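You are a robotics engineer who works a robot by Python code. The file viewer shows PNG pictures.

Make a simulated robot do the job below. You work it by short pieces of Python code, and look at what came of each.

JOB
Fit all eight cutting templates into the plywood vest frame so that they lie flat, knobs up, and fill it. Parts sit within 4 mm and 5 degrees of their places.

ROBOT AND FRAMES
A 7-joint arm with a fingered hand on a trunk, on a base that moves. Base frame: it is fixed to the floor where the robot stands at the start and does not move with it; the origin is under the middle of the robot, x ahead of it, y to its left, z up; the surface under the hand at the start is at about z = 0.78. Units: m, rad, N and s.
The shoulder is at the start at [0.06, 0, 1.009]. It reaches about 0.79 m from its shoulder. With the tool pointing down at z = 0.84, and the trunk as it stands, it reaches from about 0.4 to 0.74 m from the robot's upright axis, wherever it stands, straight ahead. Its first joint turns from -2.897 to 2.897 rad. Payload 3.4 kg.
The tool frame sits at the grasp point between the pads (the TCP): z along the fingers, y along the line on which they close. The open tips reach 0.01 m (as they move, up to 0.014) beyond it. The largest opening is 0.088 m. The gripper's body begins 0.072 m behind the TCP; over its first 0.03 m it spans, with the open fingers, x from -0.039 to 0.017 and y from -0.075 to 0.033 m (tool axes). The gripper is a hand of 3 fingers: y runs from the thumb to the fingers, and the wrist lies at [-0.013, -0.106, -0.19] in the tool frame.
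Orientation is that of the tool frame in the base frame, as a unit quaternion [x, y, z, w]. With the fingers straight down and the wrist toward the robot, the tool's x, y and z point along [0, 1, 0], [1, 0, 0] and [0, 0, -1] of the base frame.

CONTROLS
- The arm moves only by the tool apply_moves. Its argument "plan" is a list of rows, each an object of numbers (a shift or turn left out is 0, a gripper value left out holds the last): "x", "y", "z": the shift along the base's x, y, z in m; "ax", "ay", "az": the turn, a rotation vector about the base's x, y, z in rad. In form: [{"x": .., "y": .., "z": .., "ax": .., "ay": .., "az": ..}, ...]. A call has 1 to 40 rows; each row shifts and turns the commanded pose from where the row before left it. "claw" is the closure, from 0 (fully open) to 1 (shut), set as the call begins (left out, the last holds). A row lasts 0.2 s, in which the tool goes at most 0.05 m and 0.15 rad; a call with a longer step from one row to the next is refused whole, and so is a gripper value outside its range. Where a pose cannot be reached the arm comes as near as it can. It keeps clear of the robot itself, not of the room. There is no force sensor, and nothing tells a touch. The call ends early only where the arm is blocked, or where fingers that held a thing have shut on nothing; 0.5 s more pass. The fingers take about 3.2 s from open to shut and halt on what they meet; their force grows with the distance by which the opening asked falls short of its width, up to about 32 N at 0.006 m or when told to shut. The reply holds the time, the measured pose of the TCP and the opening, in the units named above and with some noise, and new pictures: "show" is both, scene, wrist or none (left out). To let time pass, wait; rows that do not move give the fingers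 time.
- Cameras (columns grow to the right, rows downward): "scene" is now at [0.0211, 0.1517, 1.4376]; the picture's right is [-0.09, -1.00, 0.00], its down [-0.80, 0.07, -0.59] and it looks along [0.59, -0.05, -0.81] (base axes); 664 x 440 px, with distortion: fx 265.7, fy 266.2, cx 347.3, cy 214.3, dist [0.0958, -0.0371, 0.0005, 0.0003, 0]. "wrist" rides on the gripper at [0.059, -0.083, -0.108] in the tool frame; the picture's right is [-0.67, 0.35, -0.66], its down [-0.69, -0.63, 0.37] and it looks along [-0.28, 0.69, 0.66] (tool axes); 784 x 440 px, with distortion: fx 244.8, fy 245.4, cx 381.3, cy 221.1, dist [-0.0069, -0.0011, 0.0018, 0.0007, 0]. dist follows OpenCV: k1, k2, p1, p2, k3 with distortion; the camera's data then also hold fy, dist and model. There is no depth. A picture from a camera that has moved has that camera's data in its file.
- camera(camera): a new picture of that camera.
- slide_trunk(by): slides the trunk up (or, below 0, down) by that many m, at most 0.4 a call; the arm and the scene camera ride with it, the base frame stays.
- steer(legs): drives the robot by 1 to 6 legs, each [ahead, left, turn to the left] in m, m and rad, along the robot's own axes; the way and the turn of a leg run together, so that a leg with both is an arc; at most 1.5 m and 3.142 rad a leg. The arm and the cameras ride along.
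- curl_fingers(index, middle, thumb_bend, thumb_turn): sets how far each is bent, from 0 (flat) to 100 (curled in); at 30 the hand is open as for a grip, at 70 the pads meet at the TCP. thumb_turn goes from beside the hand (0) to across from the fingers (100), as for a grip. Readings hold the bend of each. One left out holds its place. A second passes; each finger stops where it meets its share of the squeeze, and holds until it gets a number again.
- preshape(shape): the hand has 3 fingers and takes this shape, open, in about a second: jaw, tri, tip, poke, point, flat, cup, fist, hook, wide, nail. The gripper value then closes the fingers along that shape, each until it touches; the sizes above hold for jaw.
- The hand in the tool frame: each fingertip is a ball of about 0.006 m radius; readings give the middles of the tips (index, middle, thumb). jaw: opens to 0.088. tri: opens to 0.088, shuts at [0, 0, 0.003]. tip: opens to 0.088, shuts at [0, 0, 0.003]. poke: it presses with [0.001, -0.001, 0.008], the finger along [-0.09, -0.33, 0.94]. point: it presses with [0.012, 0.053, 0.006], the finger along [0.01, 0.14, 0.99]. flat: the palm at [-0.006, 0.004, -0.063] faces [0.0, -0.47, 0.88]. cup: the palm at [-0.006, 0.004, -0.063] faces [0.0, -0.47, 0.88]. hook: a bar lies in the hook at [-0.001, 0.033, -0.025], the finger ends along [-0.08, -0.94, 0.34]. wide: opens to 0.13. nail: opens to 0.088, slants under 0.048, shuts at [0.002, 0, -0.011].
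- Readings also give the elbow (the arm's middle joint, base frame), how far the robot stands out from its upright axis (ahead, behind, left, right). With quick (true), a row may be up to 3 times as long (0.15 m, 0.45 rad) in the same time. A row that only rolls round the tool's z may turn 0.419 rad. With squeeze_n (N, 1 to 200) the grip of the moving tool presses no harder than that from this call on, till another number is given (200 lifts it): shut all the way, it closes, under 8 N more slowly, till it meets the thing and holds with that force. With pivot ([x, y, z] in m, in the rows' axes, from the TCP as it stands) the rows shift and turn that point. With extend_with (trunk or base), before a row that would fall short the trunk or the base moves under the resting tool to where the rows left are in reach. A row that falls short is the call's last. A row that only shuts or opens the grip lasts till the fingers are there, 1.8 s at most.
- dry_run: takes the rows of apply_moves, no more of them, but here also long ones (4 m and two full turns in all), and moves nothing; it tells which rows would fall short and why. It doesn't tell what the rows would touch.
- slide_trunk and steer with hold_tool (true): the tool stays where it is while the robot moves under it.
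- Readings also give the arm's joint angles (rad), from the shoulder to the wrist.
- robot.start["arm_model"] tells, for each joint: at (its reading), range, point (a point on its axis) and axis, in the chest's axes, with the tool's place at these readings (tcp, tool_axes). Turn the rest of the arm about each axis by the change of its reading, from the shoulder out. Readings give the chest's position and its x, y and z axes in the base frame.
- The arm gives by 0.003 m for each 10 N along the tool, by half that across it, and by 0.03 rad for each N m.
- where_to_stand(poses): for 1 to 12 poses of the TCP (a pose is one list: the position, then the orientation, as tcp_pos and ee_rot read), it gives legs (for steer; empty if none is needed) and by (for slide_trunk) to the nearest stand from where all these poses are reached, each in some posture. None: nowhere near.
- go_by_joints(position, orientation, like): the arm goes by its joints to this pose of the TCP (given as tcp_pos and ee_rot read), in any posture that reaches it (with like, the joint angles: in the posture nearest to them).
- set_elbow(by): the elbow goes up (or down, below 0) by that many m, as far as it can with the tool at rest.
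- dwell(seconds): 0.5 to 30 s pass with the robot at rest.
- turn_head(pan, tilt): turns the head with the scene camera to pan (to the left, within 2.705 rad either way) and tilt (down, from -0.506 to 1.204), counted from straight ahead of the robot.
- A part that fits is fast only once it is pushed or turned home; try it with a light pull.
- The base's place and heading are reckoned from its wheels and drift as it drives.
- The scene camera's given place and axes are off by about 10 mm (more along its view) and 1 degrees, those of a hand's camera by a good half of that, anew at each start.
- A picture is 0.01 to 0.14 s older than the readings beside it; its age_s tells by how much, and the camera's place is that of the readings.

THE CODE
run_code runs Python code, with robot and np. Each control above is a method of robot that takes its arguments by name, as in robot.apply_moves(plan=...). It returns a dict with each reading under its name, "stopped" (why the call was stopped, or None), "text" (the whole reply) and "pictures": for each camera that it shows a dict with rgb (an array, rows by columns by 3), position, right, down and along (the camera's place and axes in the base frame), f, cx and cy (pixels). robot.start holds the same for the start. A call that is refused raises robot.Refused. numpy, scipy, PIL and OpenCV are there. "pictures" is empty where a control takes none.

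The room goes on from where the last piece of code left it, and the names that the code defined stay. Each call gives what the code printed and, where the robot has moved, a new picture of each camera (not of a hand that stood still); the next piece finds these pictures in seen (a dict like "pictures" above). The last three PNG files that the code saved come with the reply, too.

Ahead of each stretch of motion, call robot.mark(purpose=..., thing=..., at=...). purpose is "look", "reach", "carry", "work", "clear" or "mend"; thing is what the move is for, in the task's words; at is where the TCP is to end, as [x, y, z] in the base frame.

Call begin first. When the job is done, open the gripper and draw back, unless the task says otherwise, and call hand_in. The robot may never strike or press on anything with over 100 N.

Request:
begin()

```text
The code runs in /workdir/runs/start0.
clock: 0.0
tcp_pos: [0.4148, 0.2094, 1.0285]
ee_rot: [0.707, 0.707, -0.001, -0.001]
grip_width: 0.0877
shape: jaw
bend: [30.0, 30.0, 30.0, 97.0]
fingertips: [[0.0044, 0.0488, 0.0021], [-0.0086, 0.05, 0.003], [0.0006, -0.0508, 0.0004]]
joint angles: [-0.679, -0.094, -0.01, 1.944, -0.529, 0.831, 0.935]
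elbow: [0.0708, 0.0061, 1.2723]
trunk travel left (down, up): [-0.482, 0.108]
robot x, y, heading: [-0.0005, 0.0013, 0.003]
stands out: [0.479, 0.245, 0.287, 0.236]
chest position: [-0.0018, 0.001, 1.0089]
chest axes: [[1.0, 0.0, 0.0006], [0.0, 1.0, -0.0008], [-0.0006, 0.0008, 1.0]]
head pan, tilt: [-0.091, 0.939]
at 0 s; pictures: scene, wrist
```

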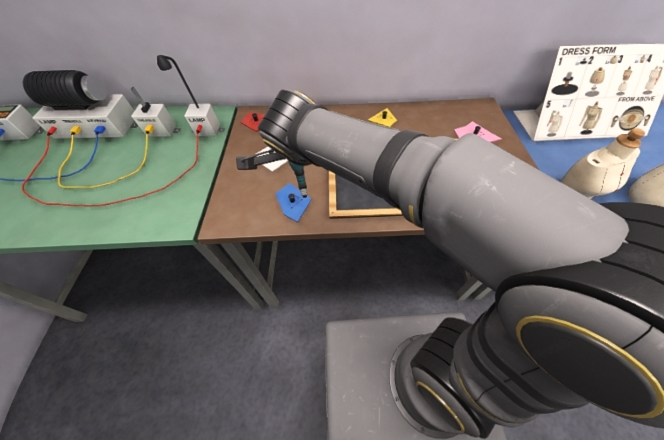

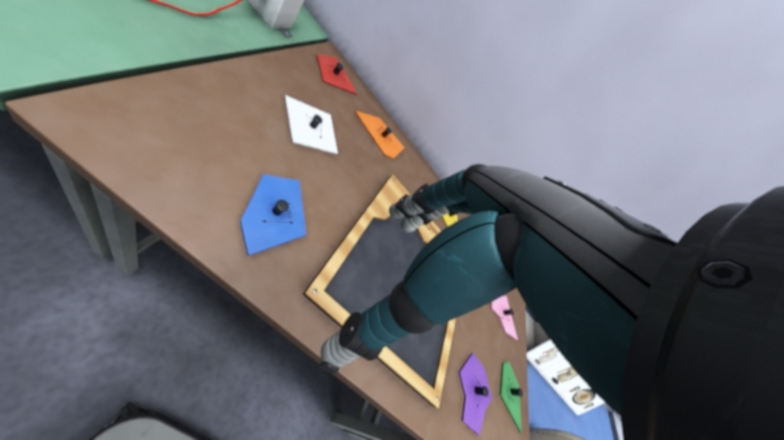

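```python
import json
for k,v in robot.start.items():
    if k=='pictures':
        for n,p in v.items():
            print(n,{a:(b if a!='rgb' else b.shape) for a,b in p.items()})
    else: print(k,v)
print([m for m in dir(robot) if not m.startswith('_')])
```

```text
stopped None
text clock: 0.0
tcp_pos: [0.4148, 0.2094, 1.0285]
ee_rot: [0.707, 0.707, -0.001, -0.001]
grip_width: 0.0877
shape: jaw
bend: [30.0, 30.0, 30.0, 97.0]
fingertips: [[0.0044, 0.0488, 0.0021], [-0.0086, 0.05, 0.003], [0.0006, -0.0508, 0.0004]]
joint angles: [-0.679, -0.094, -0.01, 1.944, -0.529, 0.831, 0.935]
elbow: [0.0708, 0.0061, 1.2723]
trunk travel left (down, up): [-0.482, 0.108]
robot x, y, heading: [-0.0005, 0.0013, 0.003]
stands out: [0.479, 0.245, 0.287, 0.236]
chest position: [-0.0018, 0.001, 1.0089]
chest axes: [[1.0, 0.0, 0.0006], [0.0, 1.0, -0.0008], [-0.0006, 0.0008, 1.0]]
head pan, tilt: [-0.091, 0.939]
clock 0.0
tcp_pos [0.4148, 0.2094, 1.0285]
ee_rot [0.707, 0.707, -0.001, -0.001]
grip_width 0.0877
shape jaw
bend [30.0, 30.0, 30.0, 97.0]
fingertips [[0.0044, 0.0488, 0.0021], [-0.0086, 0.05, 0.003], [0.0006, -0.0508, 0.0004]]
joint angles [-0.679, -0.094, -0.01, 1.944, -0.529, 0.831, 0.935]
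elbow [0.0708, 0.0061, 1.2723]
trunk travel left (down, up) [-0.482, 0.108]
robot x, y, heading [-0.0005, 0.0013, 0.003]
stands out [0.479, 0.245, 0.287, 0.236]
chest position [-0.0018, 0.001, 1.0089]
chest axes [[1.0, 0.0, 0.0006], [0.0, 1.0, -0.0008], [-0.0006, 0.0008, 1.0]]
head pan, tilt [-0.091, 0.939]
scene {'position': array([0.0211, 0.1517, 1.4376]), 'right': array([-8.990e-02, -9.959e-01,  7.000e-04]), 'down': array([-0.8034,  0.0721, -0.591 ]), 'along': array([ 0.5886, -0.0538, -0.8067]), 'f': 265.7, 'cx': 347.3, 'cy': 214.3, 'fy': 266.2, 'dist': array([ 0.0958, -0.0371,  0.0005,  0.0003,  0.    ]), 'model': 'radial', 'age_s': 0.042, 'rgb': (440, 664, 3)}
wrist {'position': array([0.3311, 0.269 , 1.136 ]), 'right': array([ 0.3495, -0.6689,  0.6561]), 'down': array([-0.6295, -0.6863, -0.3644]), 'along': array([ 0.6939, -0.2857, -0.661 ]), 'f': 244.8, 'cx': 381.3, 'cy': 221.1, 'fy': 245.4, 'dist': array([-0.0069, -0.0011,  0.0018,  0.0007,  0.    ]), 'model': 'radial', 'age_s': 0.019, 'rgb': (440, 784, 3)}
arm_model {'at': [-0.67823, -0.0939, -0.01117, 1.9443, -0.52883, 0.8299, 0.93619], 'range': [[-2.86234, 2.86234], [-1.46608, 2.05949], [-2.56563, 2.56563], [0.03491, 2.56563], [-2.86234, 2.86234], [-2.00713, 2.00713], [-3.00197, 3.00197]], 'point': [[0.0605, -0.0007, -0.1532], [0.0606, -0.0008, 0.0003], [0.0549, -0.0055, 0.0781], [0.0685, 0.0048, 0.2628], [0.151, 0.0697, 0.2683], [0.3104, 0.1954, 0.21], [0.3524, 0.1955, 0.154]], 'axis': [[-0.0006, 0.0008, -1.0], [-0.6275, 0.7786, 0.001], [-0.0725, -0.0596, 0.9956], [-0.6188, 0.7856, 0.002], [0.7547, 0.5952, -0.276], [-0.6442, 0.5929, -0.4832], [0.6008, 0.0014, -0.7994]], 'slides': [False, False, False, False, False, False, False], 'tcp': [0.416, 0.2084, 0.02], 'tool_axes': [[-0.0009, 1.0, 0.0011], [1.0, 0.0009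, -0.0012], [-0.0012, 0.0011, -1.0]]}
['Refused', 'start']
at 0 s; pictures: none, as the robot has not moved
```

```python
import cv2, pickle
from PIL import Image
from scipy.spatial.transform import Rotation as Rot
def Kof(p): return np.array([[p['f'],0,p['cx']],[0,p.get('fy',p['f']),p['cy']],[0,0,1.]])
def Rof(p): # cam->world
    R=np.array([p['right'],p['down'],p['along']],float).T
    u,s,vt=np.linalg.svd(R); return u@vt
def proj(p,P):
    P=np.asarray(P,float).reshape(-1,3)
    c=(P-np.array(p['position']))@Rof(p)
    x=c[:,0]/c[:,2]; y=c[:,1]/c[:,2]
    k1,k2,p1,p2,k3=p['dist']; r2=x*x+y*y
    rad=1+k1*r2+k2*r2**2+k3*r2**3
    xd=x*rad+2*p1*x*y+p2*(r2+2*x*x); yd=y*rad+p1*(r2+2*y*y)+2*p2*x*y
    uv=np.stack([p['f']*xd+p['cx'],p['fy']*yd+p['cy']],1)
    uv[(c[:,2]<=0.005)|(r2>4.0)]=-1e4
    return uv
def rays(p,uv):
    uv=np.asarray(uv,float).reshape(-1,1,2)
    n=cv2.undistortPointsIter(uv,Kof(p),np.array(p['dist'],float),None,None,(cv2.TERM_CRITERIA_COUNT|cv2.TERM_CRITERIA_EPS,50,1e-9)).reshape(-1,2)
    d=np.c_[n,np.ones(len(n))]@Rof(p).T
    return d/np.linalg.norm(d,axis=1,keepdims=True)
def unproj(p,uv,z):
    d=rays(p,uv); o=np.array(p['position'])
    t=(z-o[2])/d[:,2]
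    return o+d*t[:,None]
def ortho(p,z,xr,yr,res=0.001,grid=None):
    # up = +x, left = +y
    xs=np.arange(xr[1],xr[0],-res); ys=np.arange(yr[1],yr[0],-res)
    X,Y=np.meshgrid(xs,ys,indexing='ij')
    uv=proj(p,np.stack([X.ravel(),Y.ravel(),np.full(X.size,z)],1)).astype(np.float32)
    im=cv2.remap(p['rgb'],uv[:,0].reshape(X.shape),uv[:,1].reshape(X.shape),cv2.INTER_CUBIC)
    if grid:
        im=im.copy()
        for x in np.arange(np.ceil(xr[0]/grid)*grid,xr[1],grid):
            r=int(round((xr[1]-x)/res)); cv2.line(im,(0,r),(8,r),(255,255,255),1); cv2.putText(im,'%.2f'%x,(10,r+4),0,0.38,(255,255,255),1)
        for y in np.arange(np.ceil(yr[0]/grid)*grid,yr[1],grid):
            c=int(round((yr[1]-y)/res)); cv2.line(im,(c,0),(c,8),(255,255,255),1); cv2.putText(im,'%.2f'%y,(c-14,20),0,0.38,(255,255,255),1)
    return im
def save(im,name,s=1):
    if s!=1: im=cv2.resize(im,None,fx=s,fy=s,interpolation=cv2.INTER_CUBIC)
    Image.fromarray(im).save(name)
S0=robot.start['pictures']['scene']; W0=robot.start['pictures']['wrist']
save(S0['rgb'][60:260,180:540],'a.png',3.5)
save(ortho(W0,0.78,(0.3,1.0),(-0.5,0.5),0.001,0.05),'b.png')
save(ortho(S0,0.78,(0.3,1.0),(-0.5,0.5),0.001,0.05),'c.png')
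```

```text
at 0 s; pictures: a.png, b.png, c.png
```

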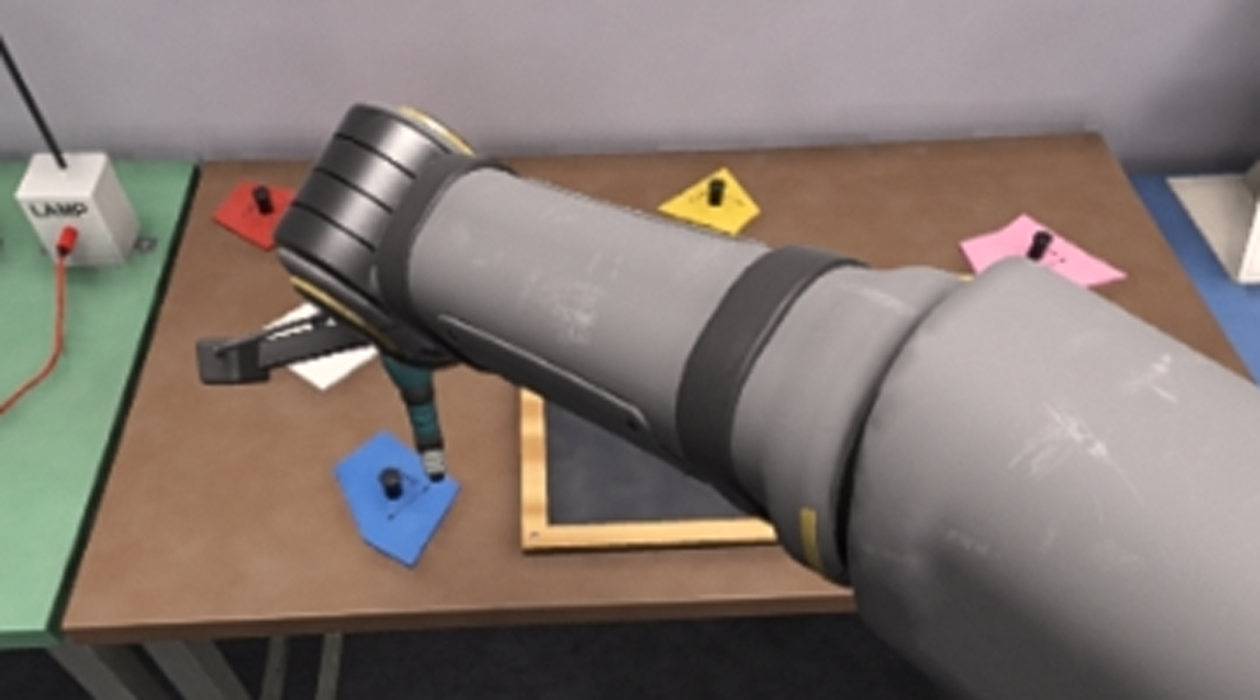

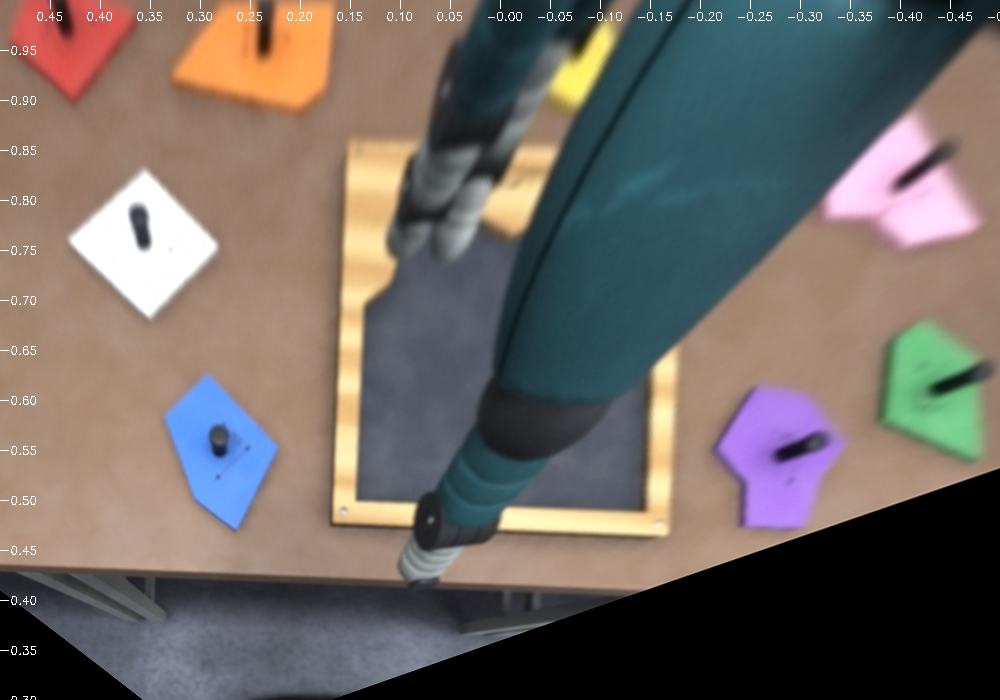

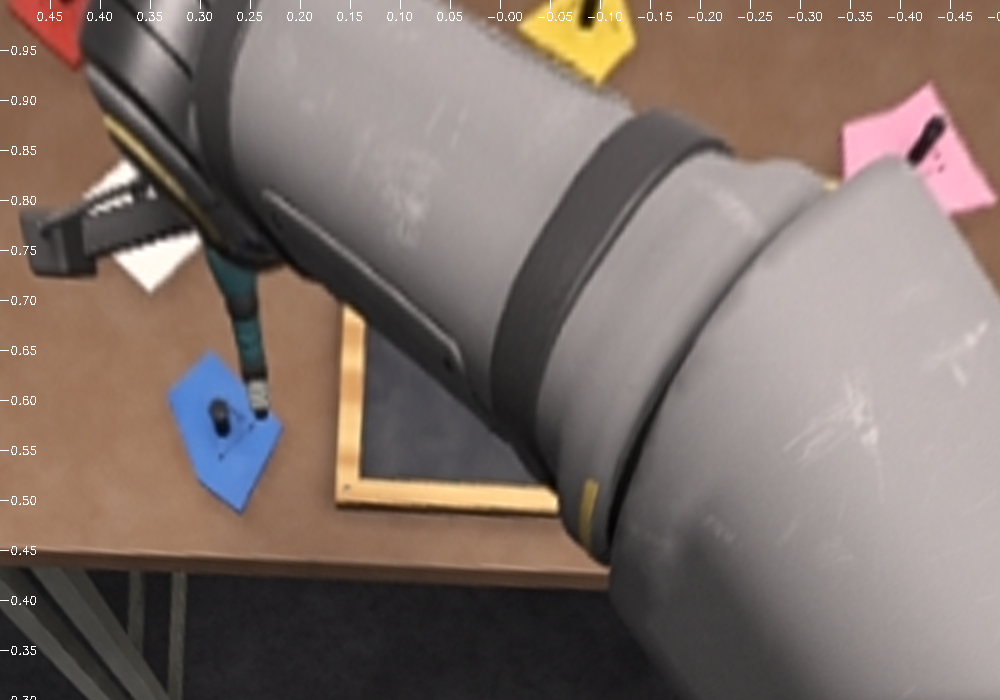

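```python
import time
LOG=[]
def snap(cam,n=6,tag=''):
    ims=[];rs=[]
    for i in range(n):
        r=robot.camera(camera=cam); rs.append(r); ims.append(r['pictures'][cam]['rgb'].astype(np.float32))
    p=dict(rs[-1]['pictures'][cam])
    for k in ['position','right','down','along']:
        p[k]=np.mean([r['pictures'][cam][k] for r in rs],0)
    p['rgbf']=np.mean(ims,0); p['rgb']=np.clip(p['rgbf']+.5,0,255).astype(np.uint8)
    p['raw']=[{k:v for k,v in r.items() if k!='pictures'} for r in rs]
    p['poss']=np.array([r['pictures'][cam]['position'] for r in rs])
    p['cam']=cam;p['tag']=tag
    LOG.append(p)
    return p
t=time.time()
S1=snap('scene',8,'start');W1=snap('wrist',8,'start')
print(time.time()-t)
print(W1['raw'][-1]); print(W1['poss']); print(S1['poss'])
save(ortho(W1,0.785,(0.4,1.1),(-0.55,0.55),0.001,0.05),'b.png')
save(ortho(S1,0.785,(0.4,1.1),(-0.55,0.55),0.001,0.05),'c.png')
save(W1['rgb'][30:440,200:600],'a.png',3)
for z in [0.2,0.3,0.4]: print(z,unproj(S1,[[327,321],[465,313]],z))
```

```text
10.67401647567749
{'stopped': None, 'text': 'taken', 'taken': ''}
[[0.3311 0.269  1.136 ]
 [0.3311 0.269  1.136 ]
 [0.3311 0.269  1.136 ]
 [0.3311 0.269  1.136 ]
 [0.3311 0.269  1.136 ]
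 [0.3311 0.269  1.136 ]
 [0.3311 0.269  1.136 ]
 [0.3311 0.269  1.136 ]]
[[0.0211 0.1517 1.4376]
 [0.0211 0.1517 1.4376]
 [0.0211 0.1517 1.4376]
 [0.0211 0.1517 1.4376]
 [0.0211 0.1517 1.4376]
 [0.0211 0.1517 1.4376]
 [0.0211 0.1517 1.4376]
 [0.0211 0.1517 1.4376]]
0.2 [[ 0.3519999   0.2108987   0.2       ]
 [ 0.33659676 -0.40319874  0.2       ]]
0.3 [[ 0.32526267  0.20611535  0.3       ]
 [ 0.31110413 -0.35836206  0.3       ]]
0.4 [[ 0.29852545  0.201332    0.4       ]
 [ 0.2856115  -0.31352538  0.4       ]]
at 0 s; pictures: b.png, c.png, a.png
```

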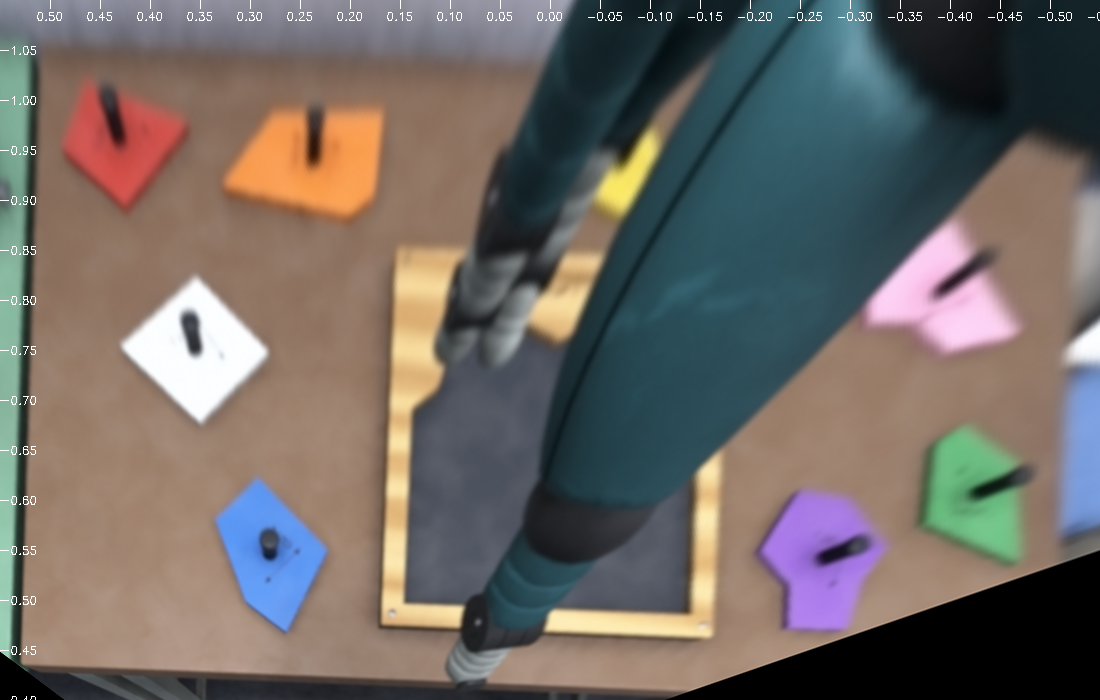

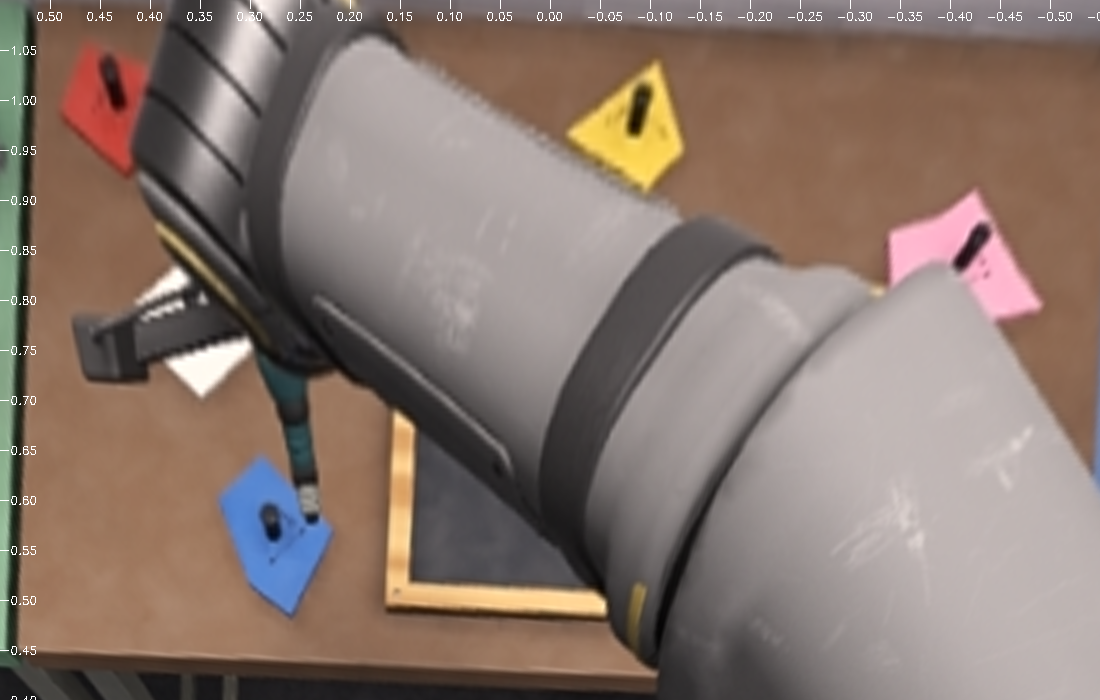

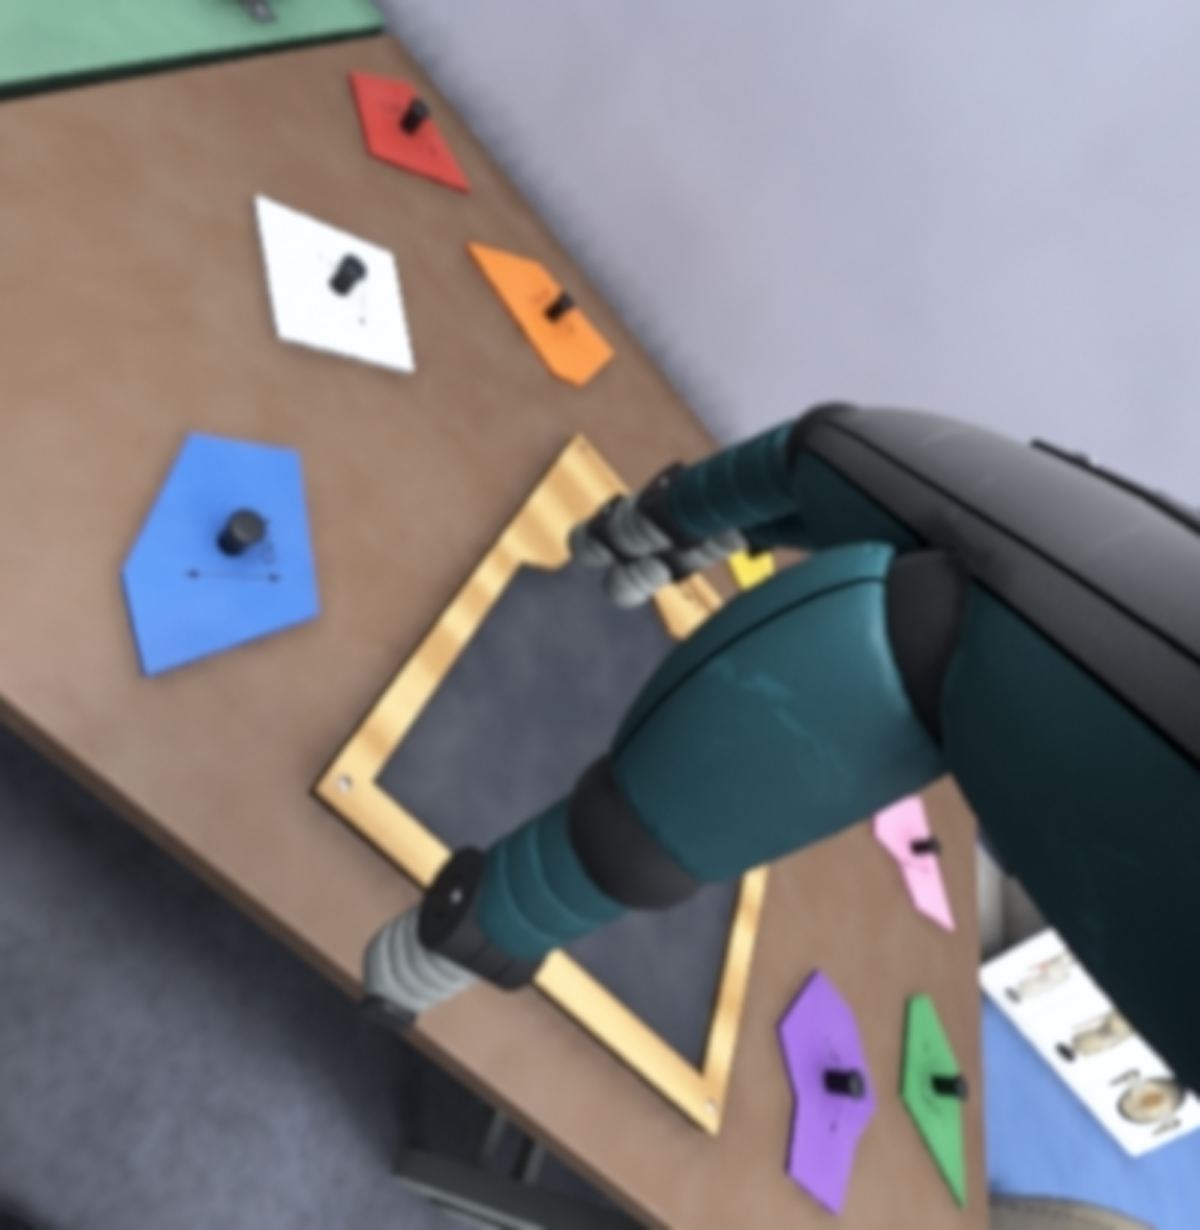

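```python
im=cv2.resize(S1['rgb'],None,fx=3,fy=3,interpolation=cv2.INTER_CUBIC)
im=np.clip((im/255.)**0.7*255,0,255).astype(np.uint8)
def draw(im,p,P,s,col,closed=True,off=(0,0),th=1):
    uv=(proj(p,P)-np.array(off)+0.5)*s-0.5
    if (np.abs(uv)>2e4).any(): return
    cv2.polylines(im,[np.round(uv*16).astype(np.int32)],closed,col,th,cv2.LINE_AA,4)
a=np.linspace(0,2*np.pi,60)
for z,r,c in [(0.68,0.11,(255,0,0)),(0.78,0.08,(0,255,0)),(0.856,0.08,(0,0,255))]:
    draw(im,S1,np.c_[0.059+r*np.cos(a),r*np.sin(a),np.full(60,z)],3,c)
save(im[600:,450:1750],'a.png')
q=[0.7071,0.7071,0,0]
for n,P in dict(red=[0.97,0.43],orange=[0.95,0.237],yellow=[0.96,-0.085],pink=[0.82,-0.39],green=[0.62,-0.43],white=[0.76,0.355]).items():
    print(n,robot.where_to_stand(poses=[P+[0.81]+q])['text'])
save(np.clip((W1['rgb'][60:440,0:460]/255.)**0.6*255,0,255).astype(np.uint8),'b.png',2.5)
```

```text
red legs: [[0.45, 0.15, 0.0]]
by: 0.1
orange legs: [[0.375, 0.075, 0.0]]
by: 0.1
yellow legs: [[0.375, 0.0, 0.0]]
by: 0.1
pink legs: [[0.3, -0.15, 0.0]]
by: 0.1
green legs: [[0.15, -0.15, 0.0]]
by: 0.0
white legs: [[0.15, 0.225, 0.0]]
by: 0.0
at 0 s; pictures: scene, wrist, a.png, b.png
```

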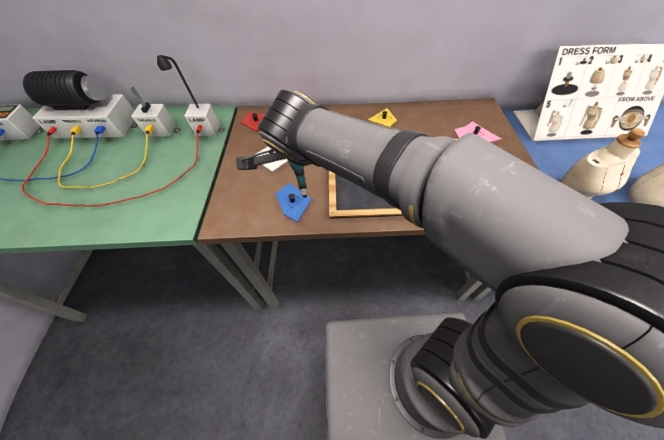

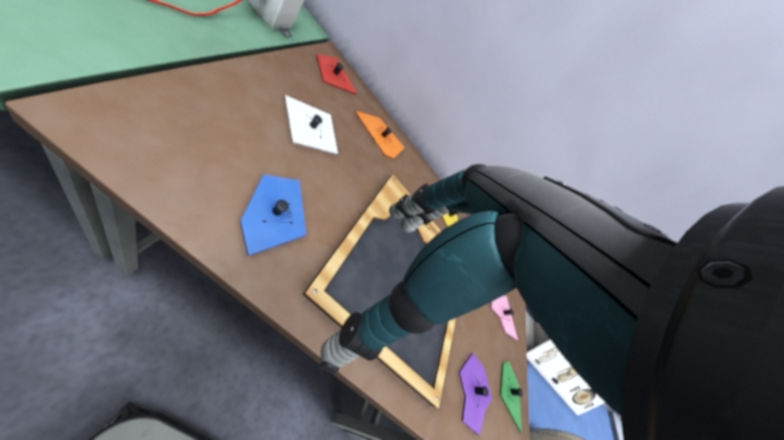

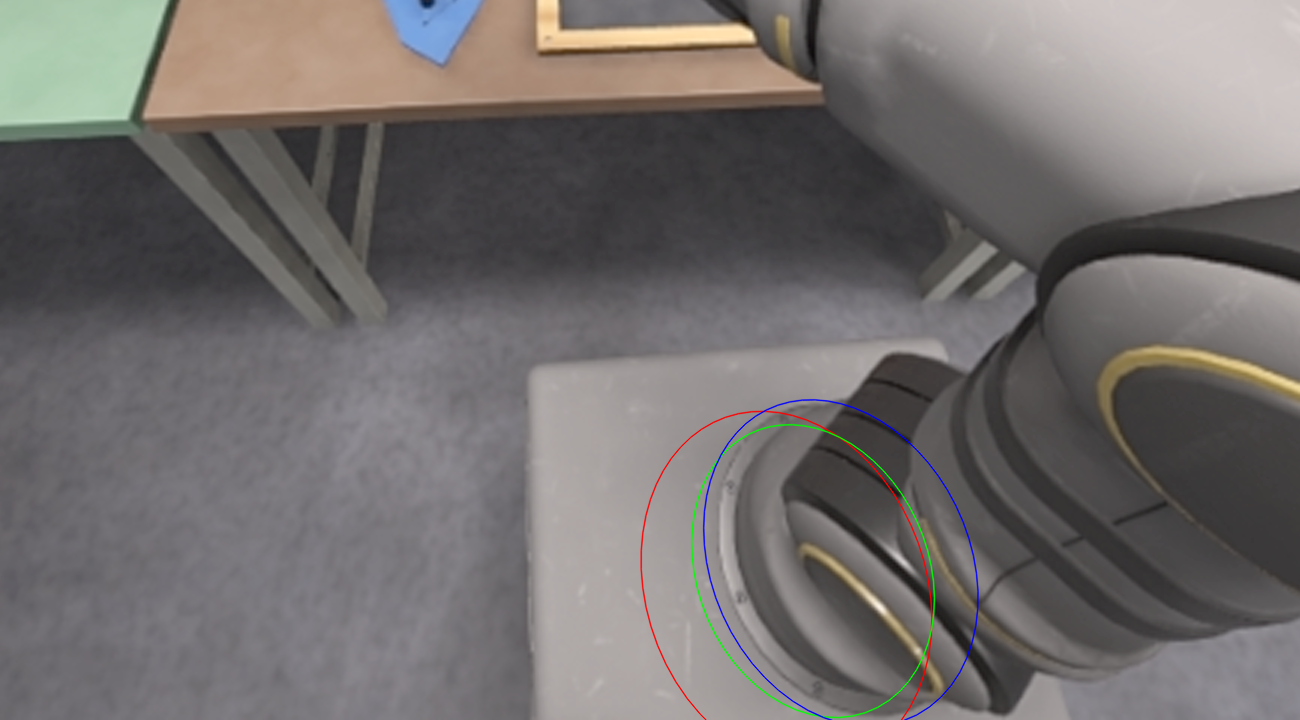

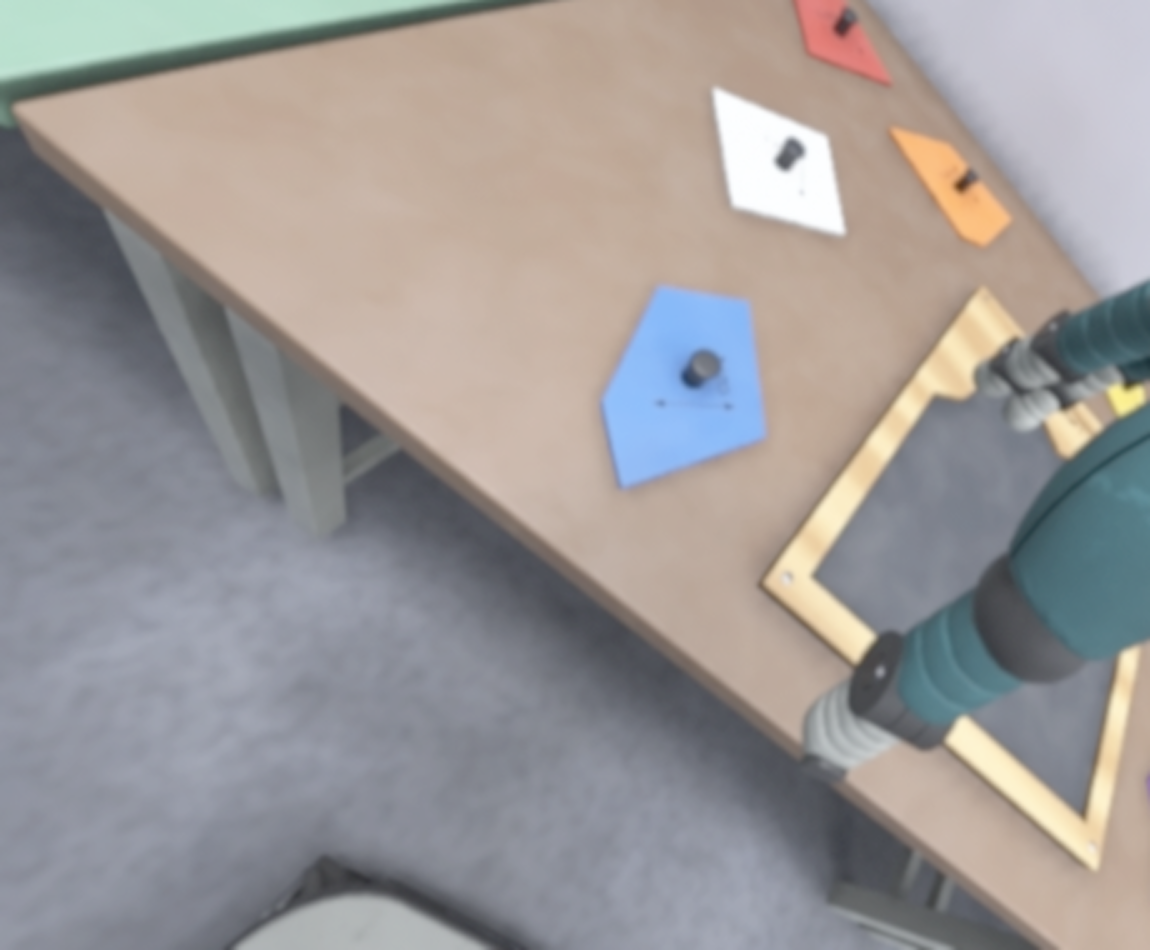

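```python
def o2w(uv): 
    uv=np.array(uv,float); return np.c_[1.1-uv[:,1]/1000,0.55-uv[:,0]/1000]
rough=dict(
blue=o2w([(258,478),(327,551),(287,632),(247,602),(216,520)]),
white=o2w([(196,276),(269,353),(201,424),(121,346)]),
red=o2w([(88,76),(188,125),(126,210),(63,152)]),
orange=o2w([(273,110),(384,109),(376,197),(349,220),(222,188)]),
purple=o2w([(800,490),(848,497),(886,546),(862,576),(847,629),(785,629),(786,584),(758,552)]),
green=o2w([(968,425),(1017,468),(1022,564),(920,524),(932,447)]),
pink=o2w([(958,217),(1021,330),(943,353),(915,326),(865,324),(868,261),(920,241)]),
yellow=o2w([(657,61),(683,149),(645,192),(567,133)])-[0.03,-0.02])
def area(P): return 0.5*np.sum(P[:,0]*np.roll(P[:,1],-1)-P[:,1]*np.roll(P[:,0],-1))
def desc(P):
    e=np.roll(P,-1,0)-P; L=np.linalg.norm(e,axis=1); a=np.arctan2(e[:,1],e[:,0])
    ang=180-np.degrees((a-np.roll(a,1)+np.pi)%(2*np.pi)-np.pi)
    return ' '.join('<%d:%.1f> %.1f'%(i,ang[i],L[i]*1000) for i in range(len(P)))
for n in rough:
    if area(rough[n])<0: rough[n]=rough[n][::-1].copy()
    print(n,round(area(rough[n])*1e6),desc(rough[n]))
for x in [0.8,0.85,0.9,1.05,1.1,1.2,1.3]:
    print(x,robot.where_to_stand(poses=[[x,0,0.83]+q])['text'].replace('\n',' '))
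for z in [0.1,0.2,0.3]: print(unproj(W1,[[130,403],[145,419]],z))
print(unproj(S1,[[327,321],[465,313]],0.85))
print(unproj(S1,[[272,306],[460,299]],0.0))
```

```text
blue 9273 <0:114.3> 87.7 <1:147.6> 50.0 <2:79.4> 90.3 <3:110.3> 100.4 <4:88.4> 59.4
white 10935 <0:87.3> 111.7 <1:89.5> 98.3 <2:92.8> 106.1 <3:90.4> 102.6
red 8888 <0:114.4> 85.6 <1:83.5> 105.2 <2:80.0> 111.4 <3:82.1> 80.0
orange 13008 <0:71.0> 131.0 <1:125.4> 35.5 <2:135.6> 88.4 <3:84.3> 111.0 <4:123.7> 93.2
purple 11410 <0:104.7> 42.5 <1:222.5> 45.0 <2:88.7> 62.0 <3:105.8> 55.1 <4:202.9> 38.4 <5:103.5> 62.0 <6:136.1> 48.5 <7:115.8> 74.9
green 9507 <0:130.3> 77.9 <1:102.6> 109.6 <2:65.6> 96.1 <3:134.3> 65.2 <4:107.3> 42.2
pink 12531 <0:191.2> 55.7 <1:113.8> 63.1 <2:89.6> 50.0 <3:221.7> 38.9 <4:119.6> 81.3 <5:77.3> 129.4 <6:86.9> 44.9
yellow 7694 <0:75.8> 97.8 <1:94.4> 57.4 <2:122.1> 91.8 <3:67.8> 115.3
0.8 legs: [[0.225, 0.0, 0.0]] by: 0.1
0.85 legs: [[0.3, 0.0, 0.0]] by: 0.1
0.9 legs: [[0.3, 0.0, 0.0]] by: 0.1
1.05 legs: [[0.45, 0.0, 0.0]] by: 0.1
1.1 legs: [[0.45, 0.0, 0.0]] by: 0.1
1.2 legs: None by: None
1.3 legs: None by: None
[[0.24078661 0.20331813 0.1       ]
 [0.22724182 0.14628228 0.1       ]]
[[0.24950412 0.20965808 0.2       ]
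 [0.23726674 0.15812762 0.2       ]]
[[0.25822163 0.21599803 0.3       ]
 [0.24729167 0.16997296 0.3       ]]
[[ 0.17820793  0.17980694  0.85      ]
 [ 0.17089468 -0.11176032  0.85      ]]
[[ 0.50883605  0.5060434   0.        ]
 [ 0.4591689  -0.49301138  0.        ]]
at 0 s; pictures: scene, wrist
```

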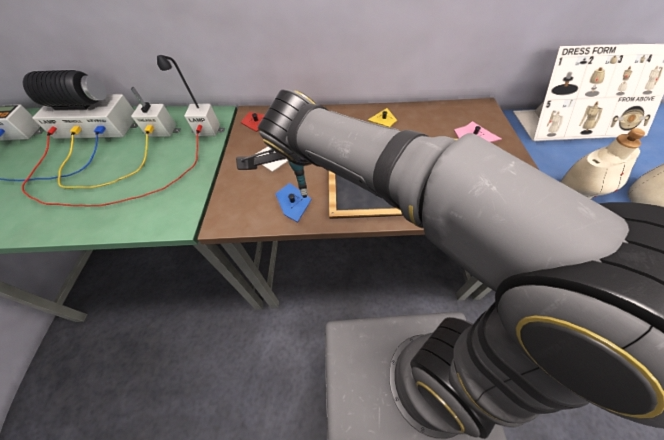

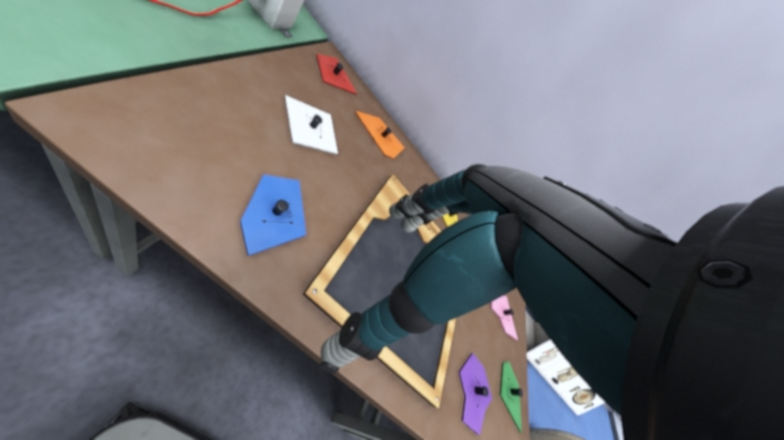

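```python
STATE={'r':robot.start,'stand':0}
for p in (S1,W1): p['state']={k:v for k,v in robot.start.items() if k not in('pictures','arm_model','text')}; p['stand']=0
def upd(r):
    STATE['r']=r
    if r.get('stopped'): print('STOPPED:',r['stopped'])
    return r
def snap(cam,n=6,tag=''):
    rs=[robot.camera(camera=cam)['pictures'][cam] for i in range(n)]
    p=dict(rs[-1])
    p['rgbf']=np.mean([r['rgb'].astype(np.float32) for r in rs],0); p['rgb']=np.clip(p['rgbf']+.5,0,255).astype(np.uint8)
    p['poss']=np.array([r['position'] for r in rs])
    p['diff01']=float(np.abs(rs[0]['rgb'].astype(float)-rs[-1]['rgb']).mean())
    p['state']={k:v for k,v in STATE['r'].items() if k not in('pictures','arm_model','text')}
    p['cam']=cam;p['tag']=tag;p['stand']=STATE['stand'];p['id']=len(LOG)
    LOG.append(p)
    return p
S1['id']=0;W1['id']=1
robot.mark(purpose='reach',thing='blue cutting template',at=[0.575,0.21,1.128])
r=upd(robot.slide_trunk(by=0.1)); print(r['text'])
S2=snap('scene',6,'up');W2=snap('wrist',6,'up')
r=upd(robot.steer(legs=[[0.16,0,0]])); print(r['text']); STATE['stand']=1
S3=snap('scene',6,'fwd');W3=snap('wrist',6,'fwd')
print(W3['poss'],W3['diff01'])
save(ortho(W3,0.785,(0.4,1.1),(-0.55,0.55),0.001,0.05),'b.png')
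save(ortho(S3,0.785,(0.4,1.1),(-0.55,0.55),0.001,0.05),'c.png')
save(ortho(W2,0.785,(0.4,1.1),(-0.55,0.55),0.001,0.05),'a.png')
```

```text
clock: 1.7
tcp_pos: [0.4144, 0.21, 1.127]
ee_rot: [0.707, 0.707, -0.001, 0.0]
grip_width: 0.0878
shape: jaw
bend: [30.0, 30.0, 30.0, 97.0]
fingertips: [[0.0044, 0.0488, 0.0021], [-0.0086, 0.05, 0.003], [0.0006, -0.0508, 0.0004]]
joint angles: [-0.679, -0.093, -0.01, 1.948, -0.532, 0.829, 0.941]
elbow: [0.0671, 0.0057, 1.3739]
trunk travel left (down, up): [-0.582, 0.008]
robot x, y, heading: [-0.0005, 0.0013, 0.003]
stands out: [0.479, 0.245, 0.287, 0.236]
chest position: [0.0004, 0.002, 1.1092]
chest axes: [[1.0, 0.0, 0.0006], [0.0, 1.0, -0.0008], [-0.0006, 0.0008, 1.0]]
head pan, tilt: [-0.091, 0.939]
clock: 3.4
tcp_pos: [0.5791, 0.2135, 1.1285]
ee_rot: [0.706, 0.708, 0.0, 0.001]
grip_width: 0.0878
shape: jaw
bend: [30.0, 30.0, 30.0, 97.0]
fingertips: [[0.0044, 0.0488, 0.0021], [-0.0086, 0.05, 0.003], [0.0006, -0.0508, 0.0004]]
joint angles: [-0.679, -0.094, -0.012, 1.946, -0.531, 0.829, 0.937]
elbow: [0.2306, 0.0061, 1.3678]
trunk travel left (down, up): [-0.582, 0.008]
robot x, y, heading: [0.1668, -0.0006, 0.004]
stands out: [0.479, 0.257, 0.287, 0.239]
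chest position: [0.1647, 0.0022, 1.1086]
chest axes: [[1.0, 0.0032, 0.0003], [-0.0032, 1.0, -0.0008], [-0.0003, 0.0008, 1.0]]
head pan, tilt: [-0.091, 0.939]
[[0.4942 0.2717 1.2361]
 [0.4942 0.2717 1.2361]
 [0.4942 0.2717 1.2361]
 [0.4942 0.2717 1.2361]
 [0.4942 0.2717 1.2361]
 [0.4942 0.2717 1.2361]] 5.305141658936302
at 3 s; pictures: scene, wrist, b.png, c.png, a.png
```

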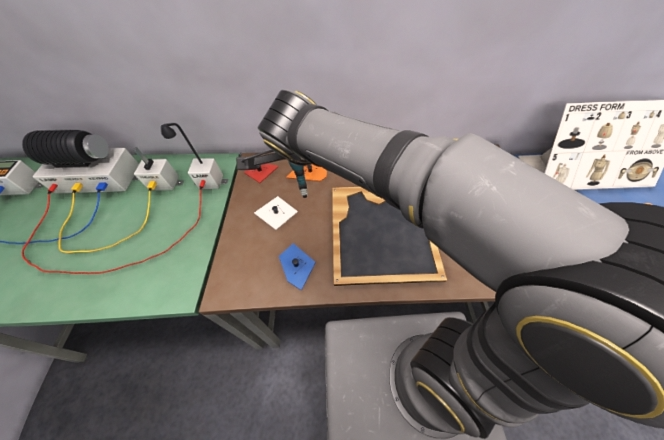

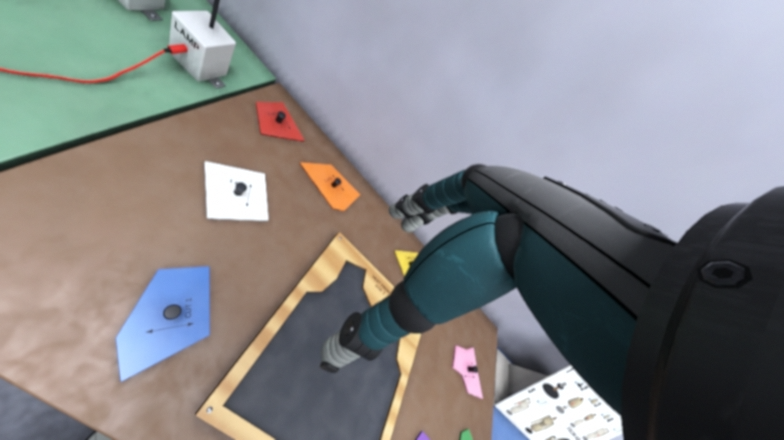

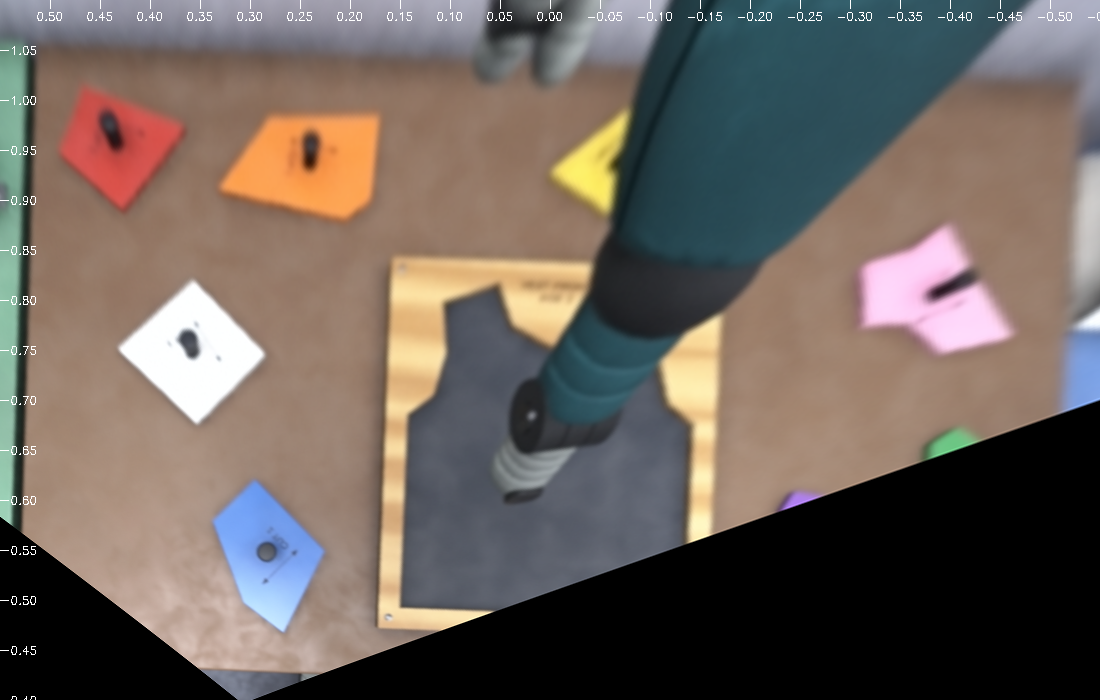

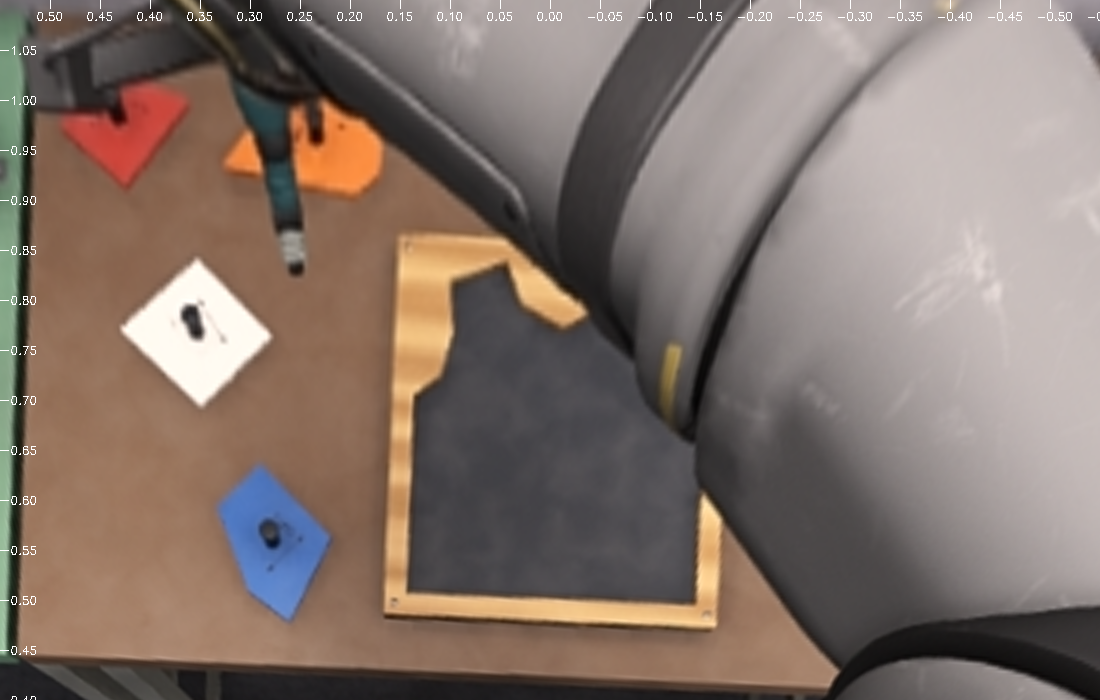

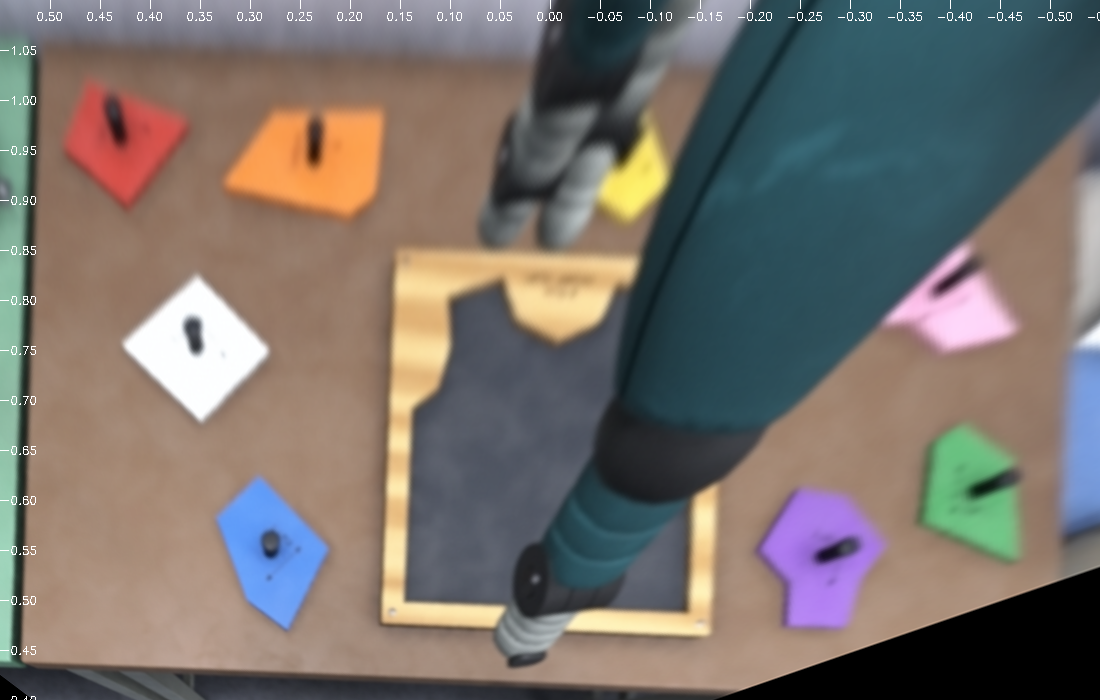

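```python
save(W1['rgb'][160:320,225:400],'a.png',6)
save(W3['rgb'][225:440,100:400],'b.png',4)
save(S3['rgb'][175:300,245:455],'c.png',6)
```

```text
at 3 s; pictures: a.png, b.png, c.png
```

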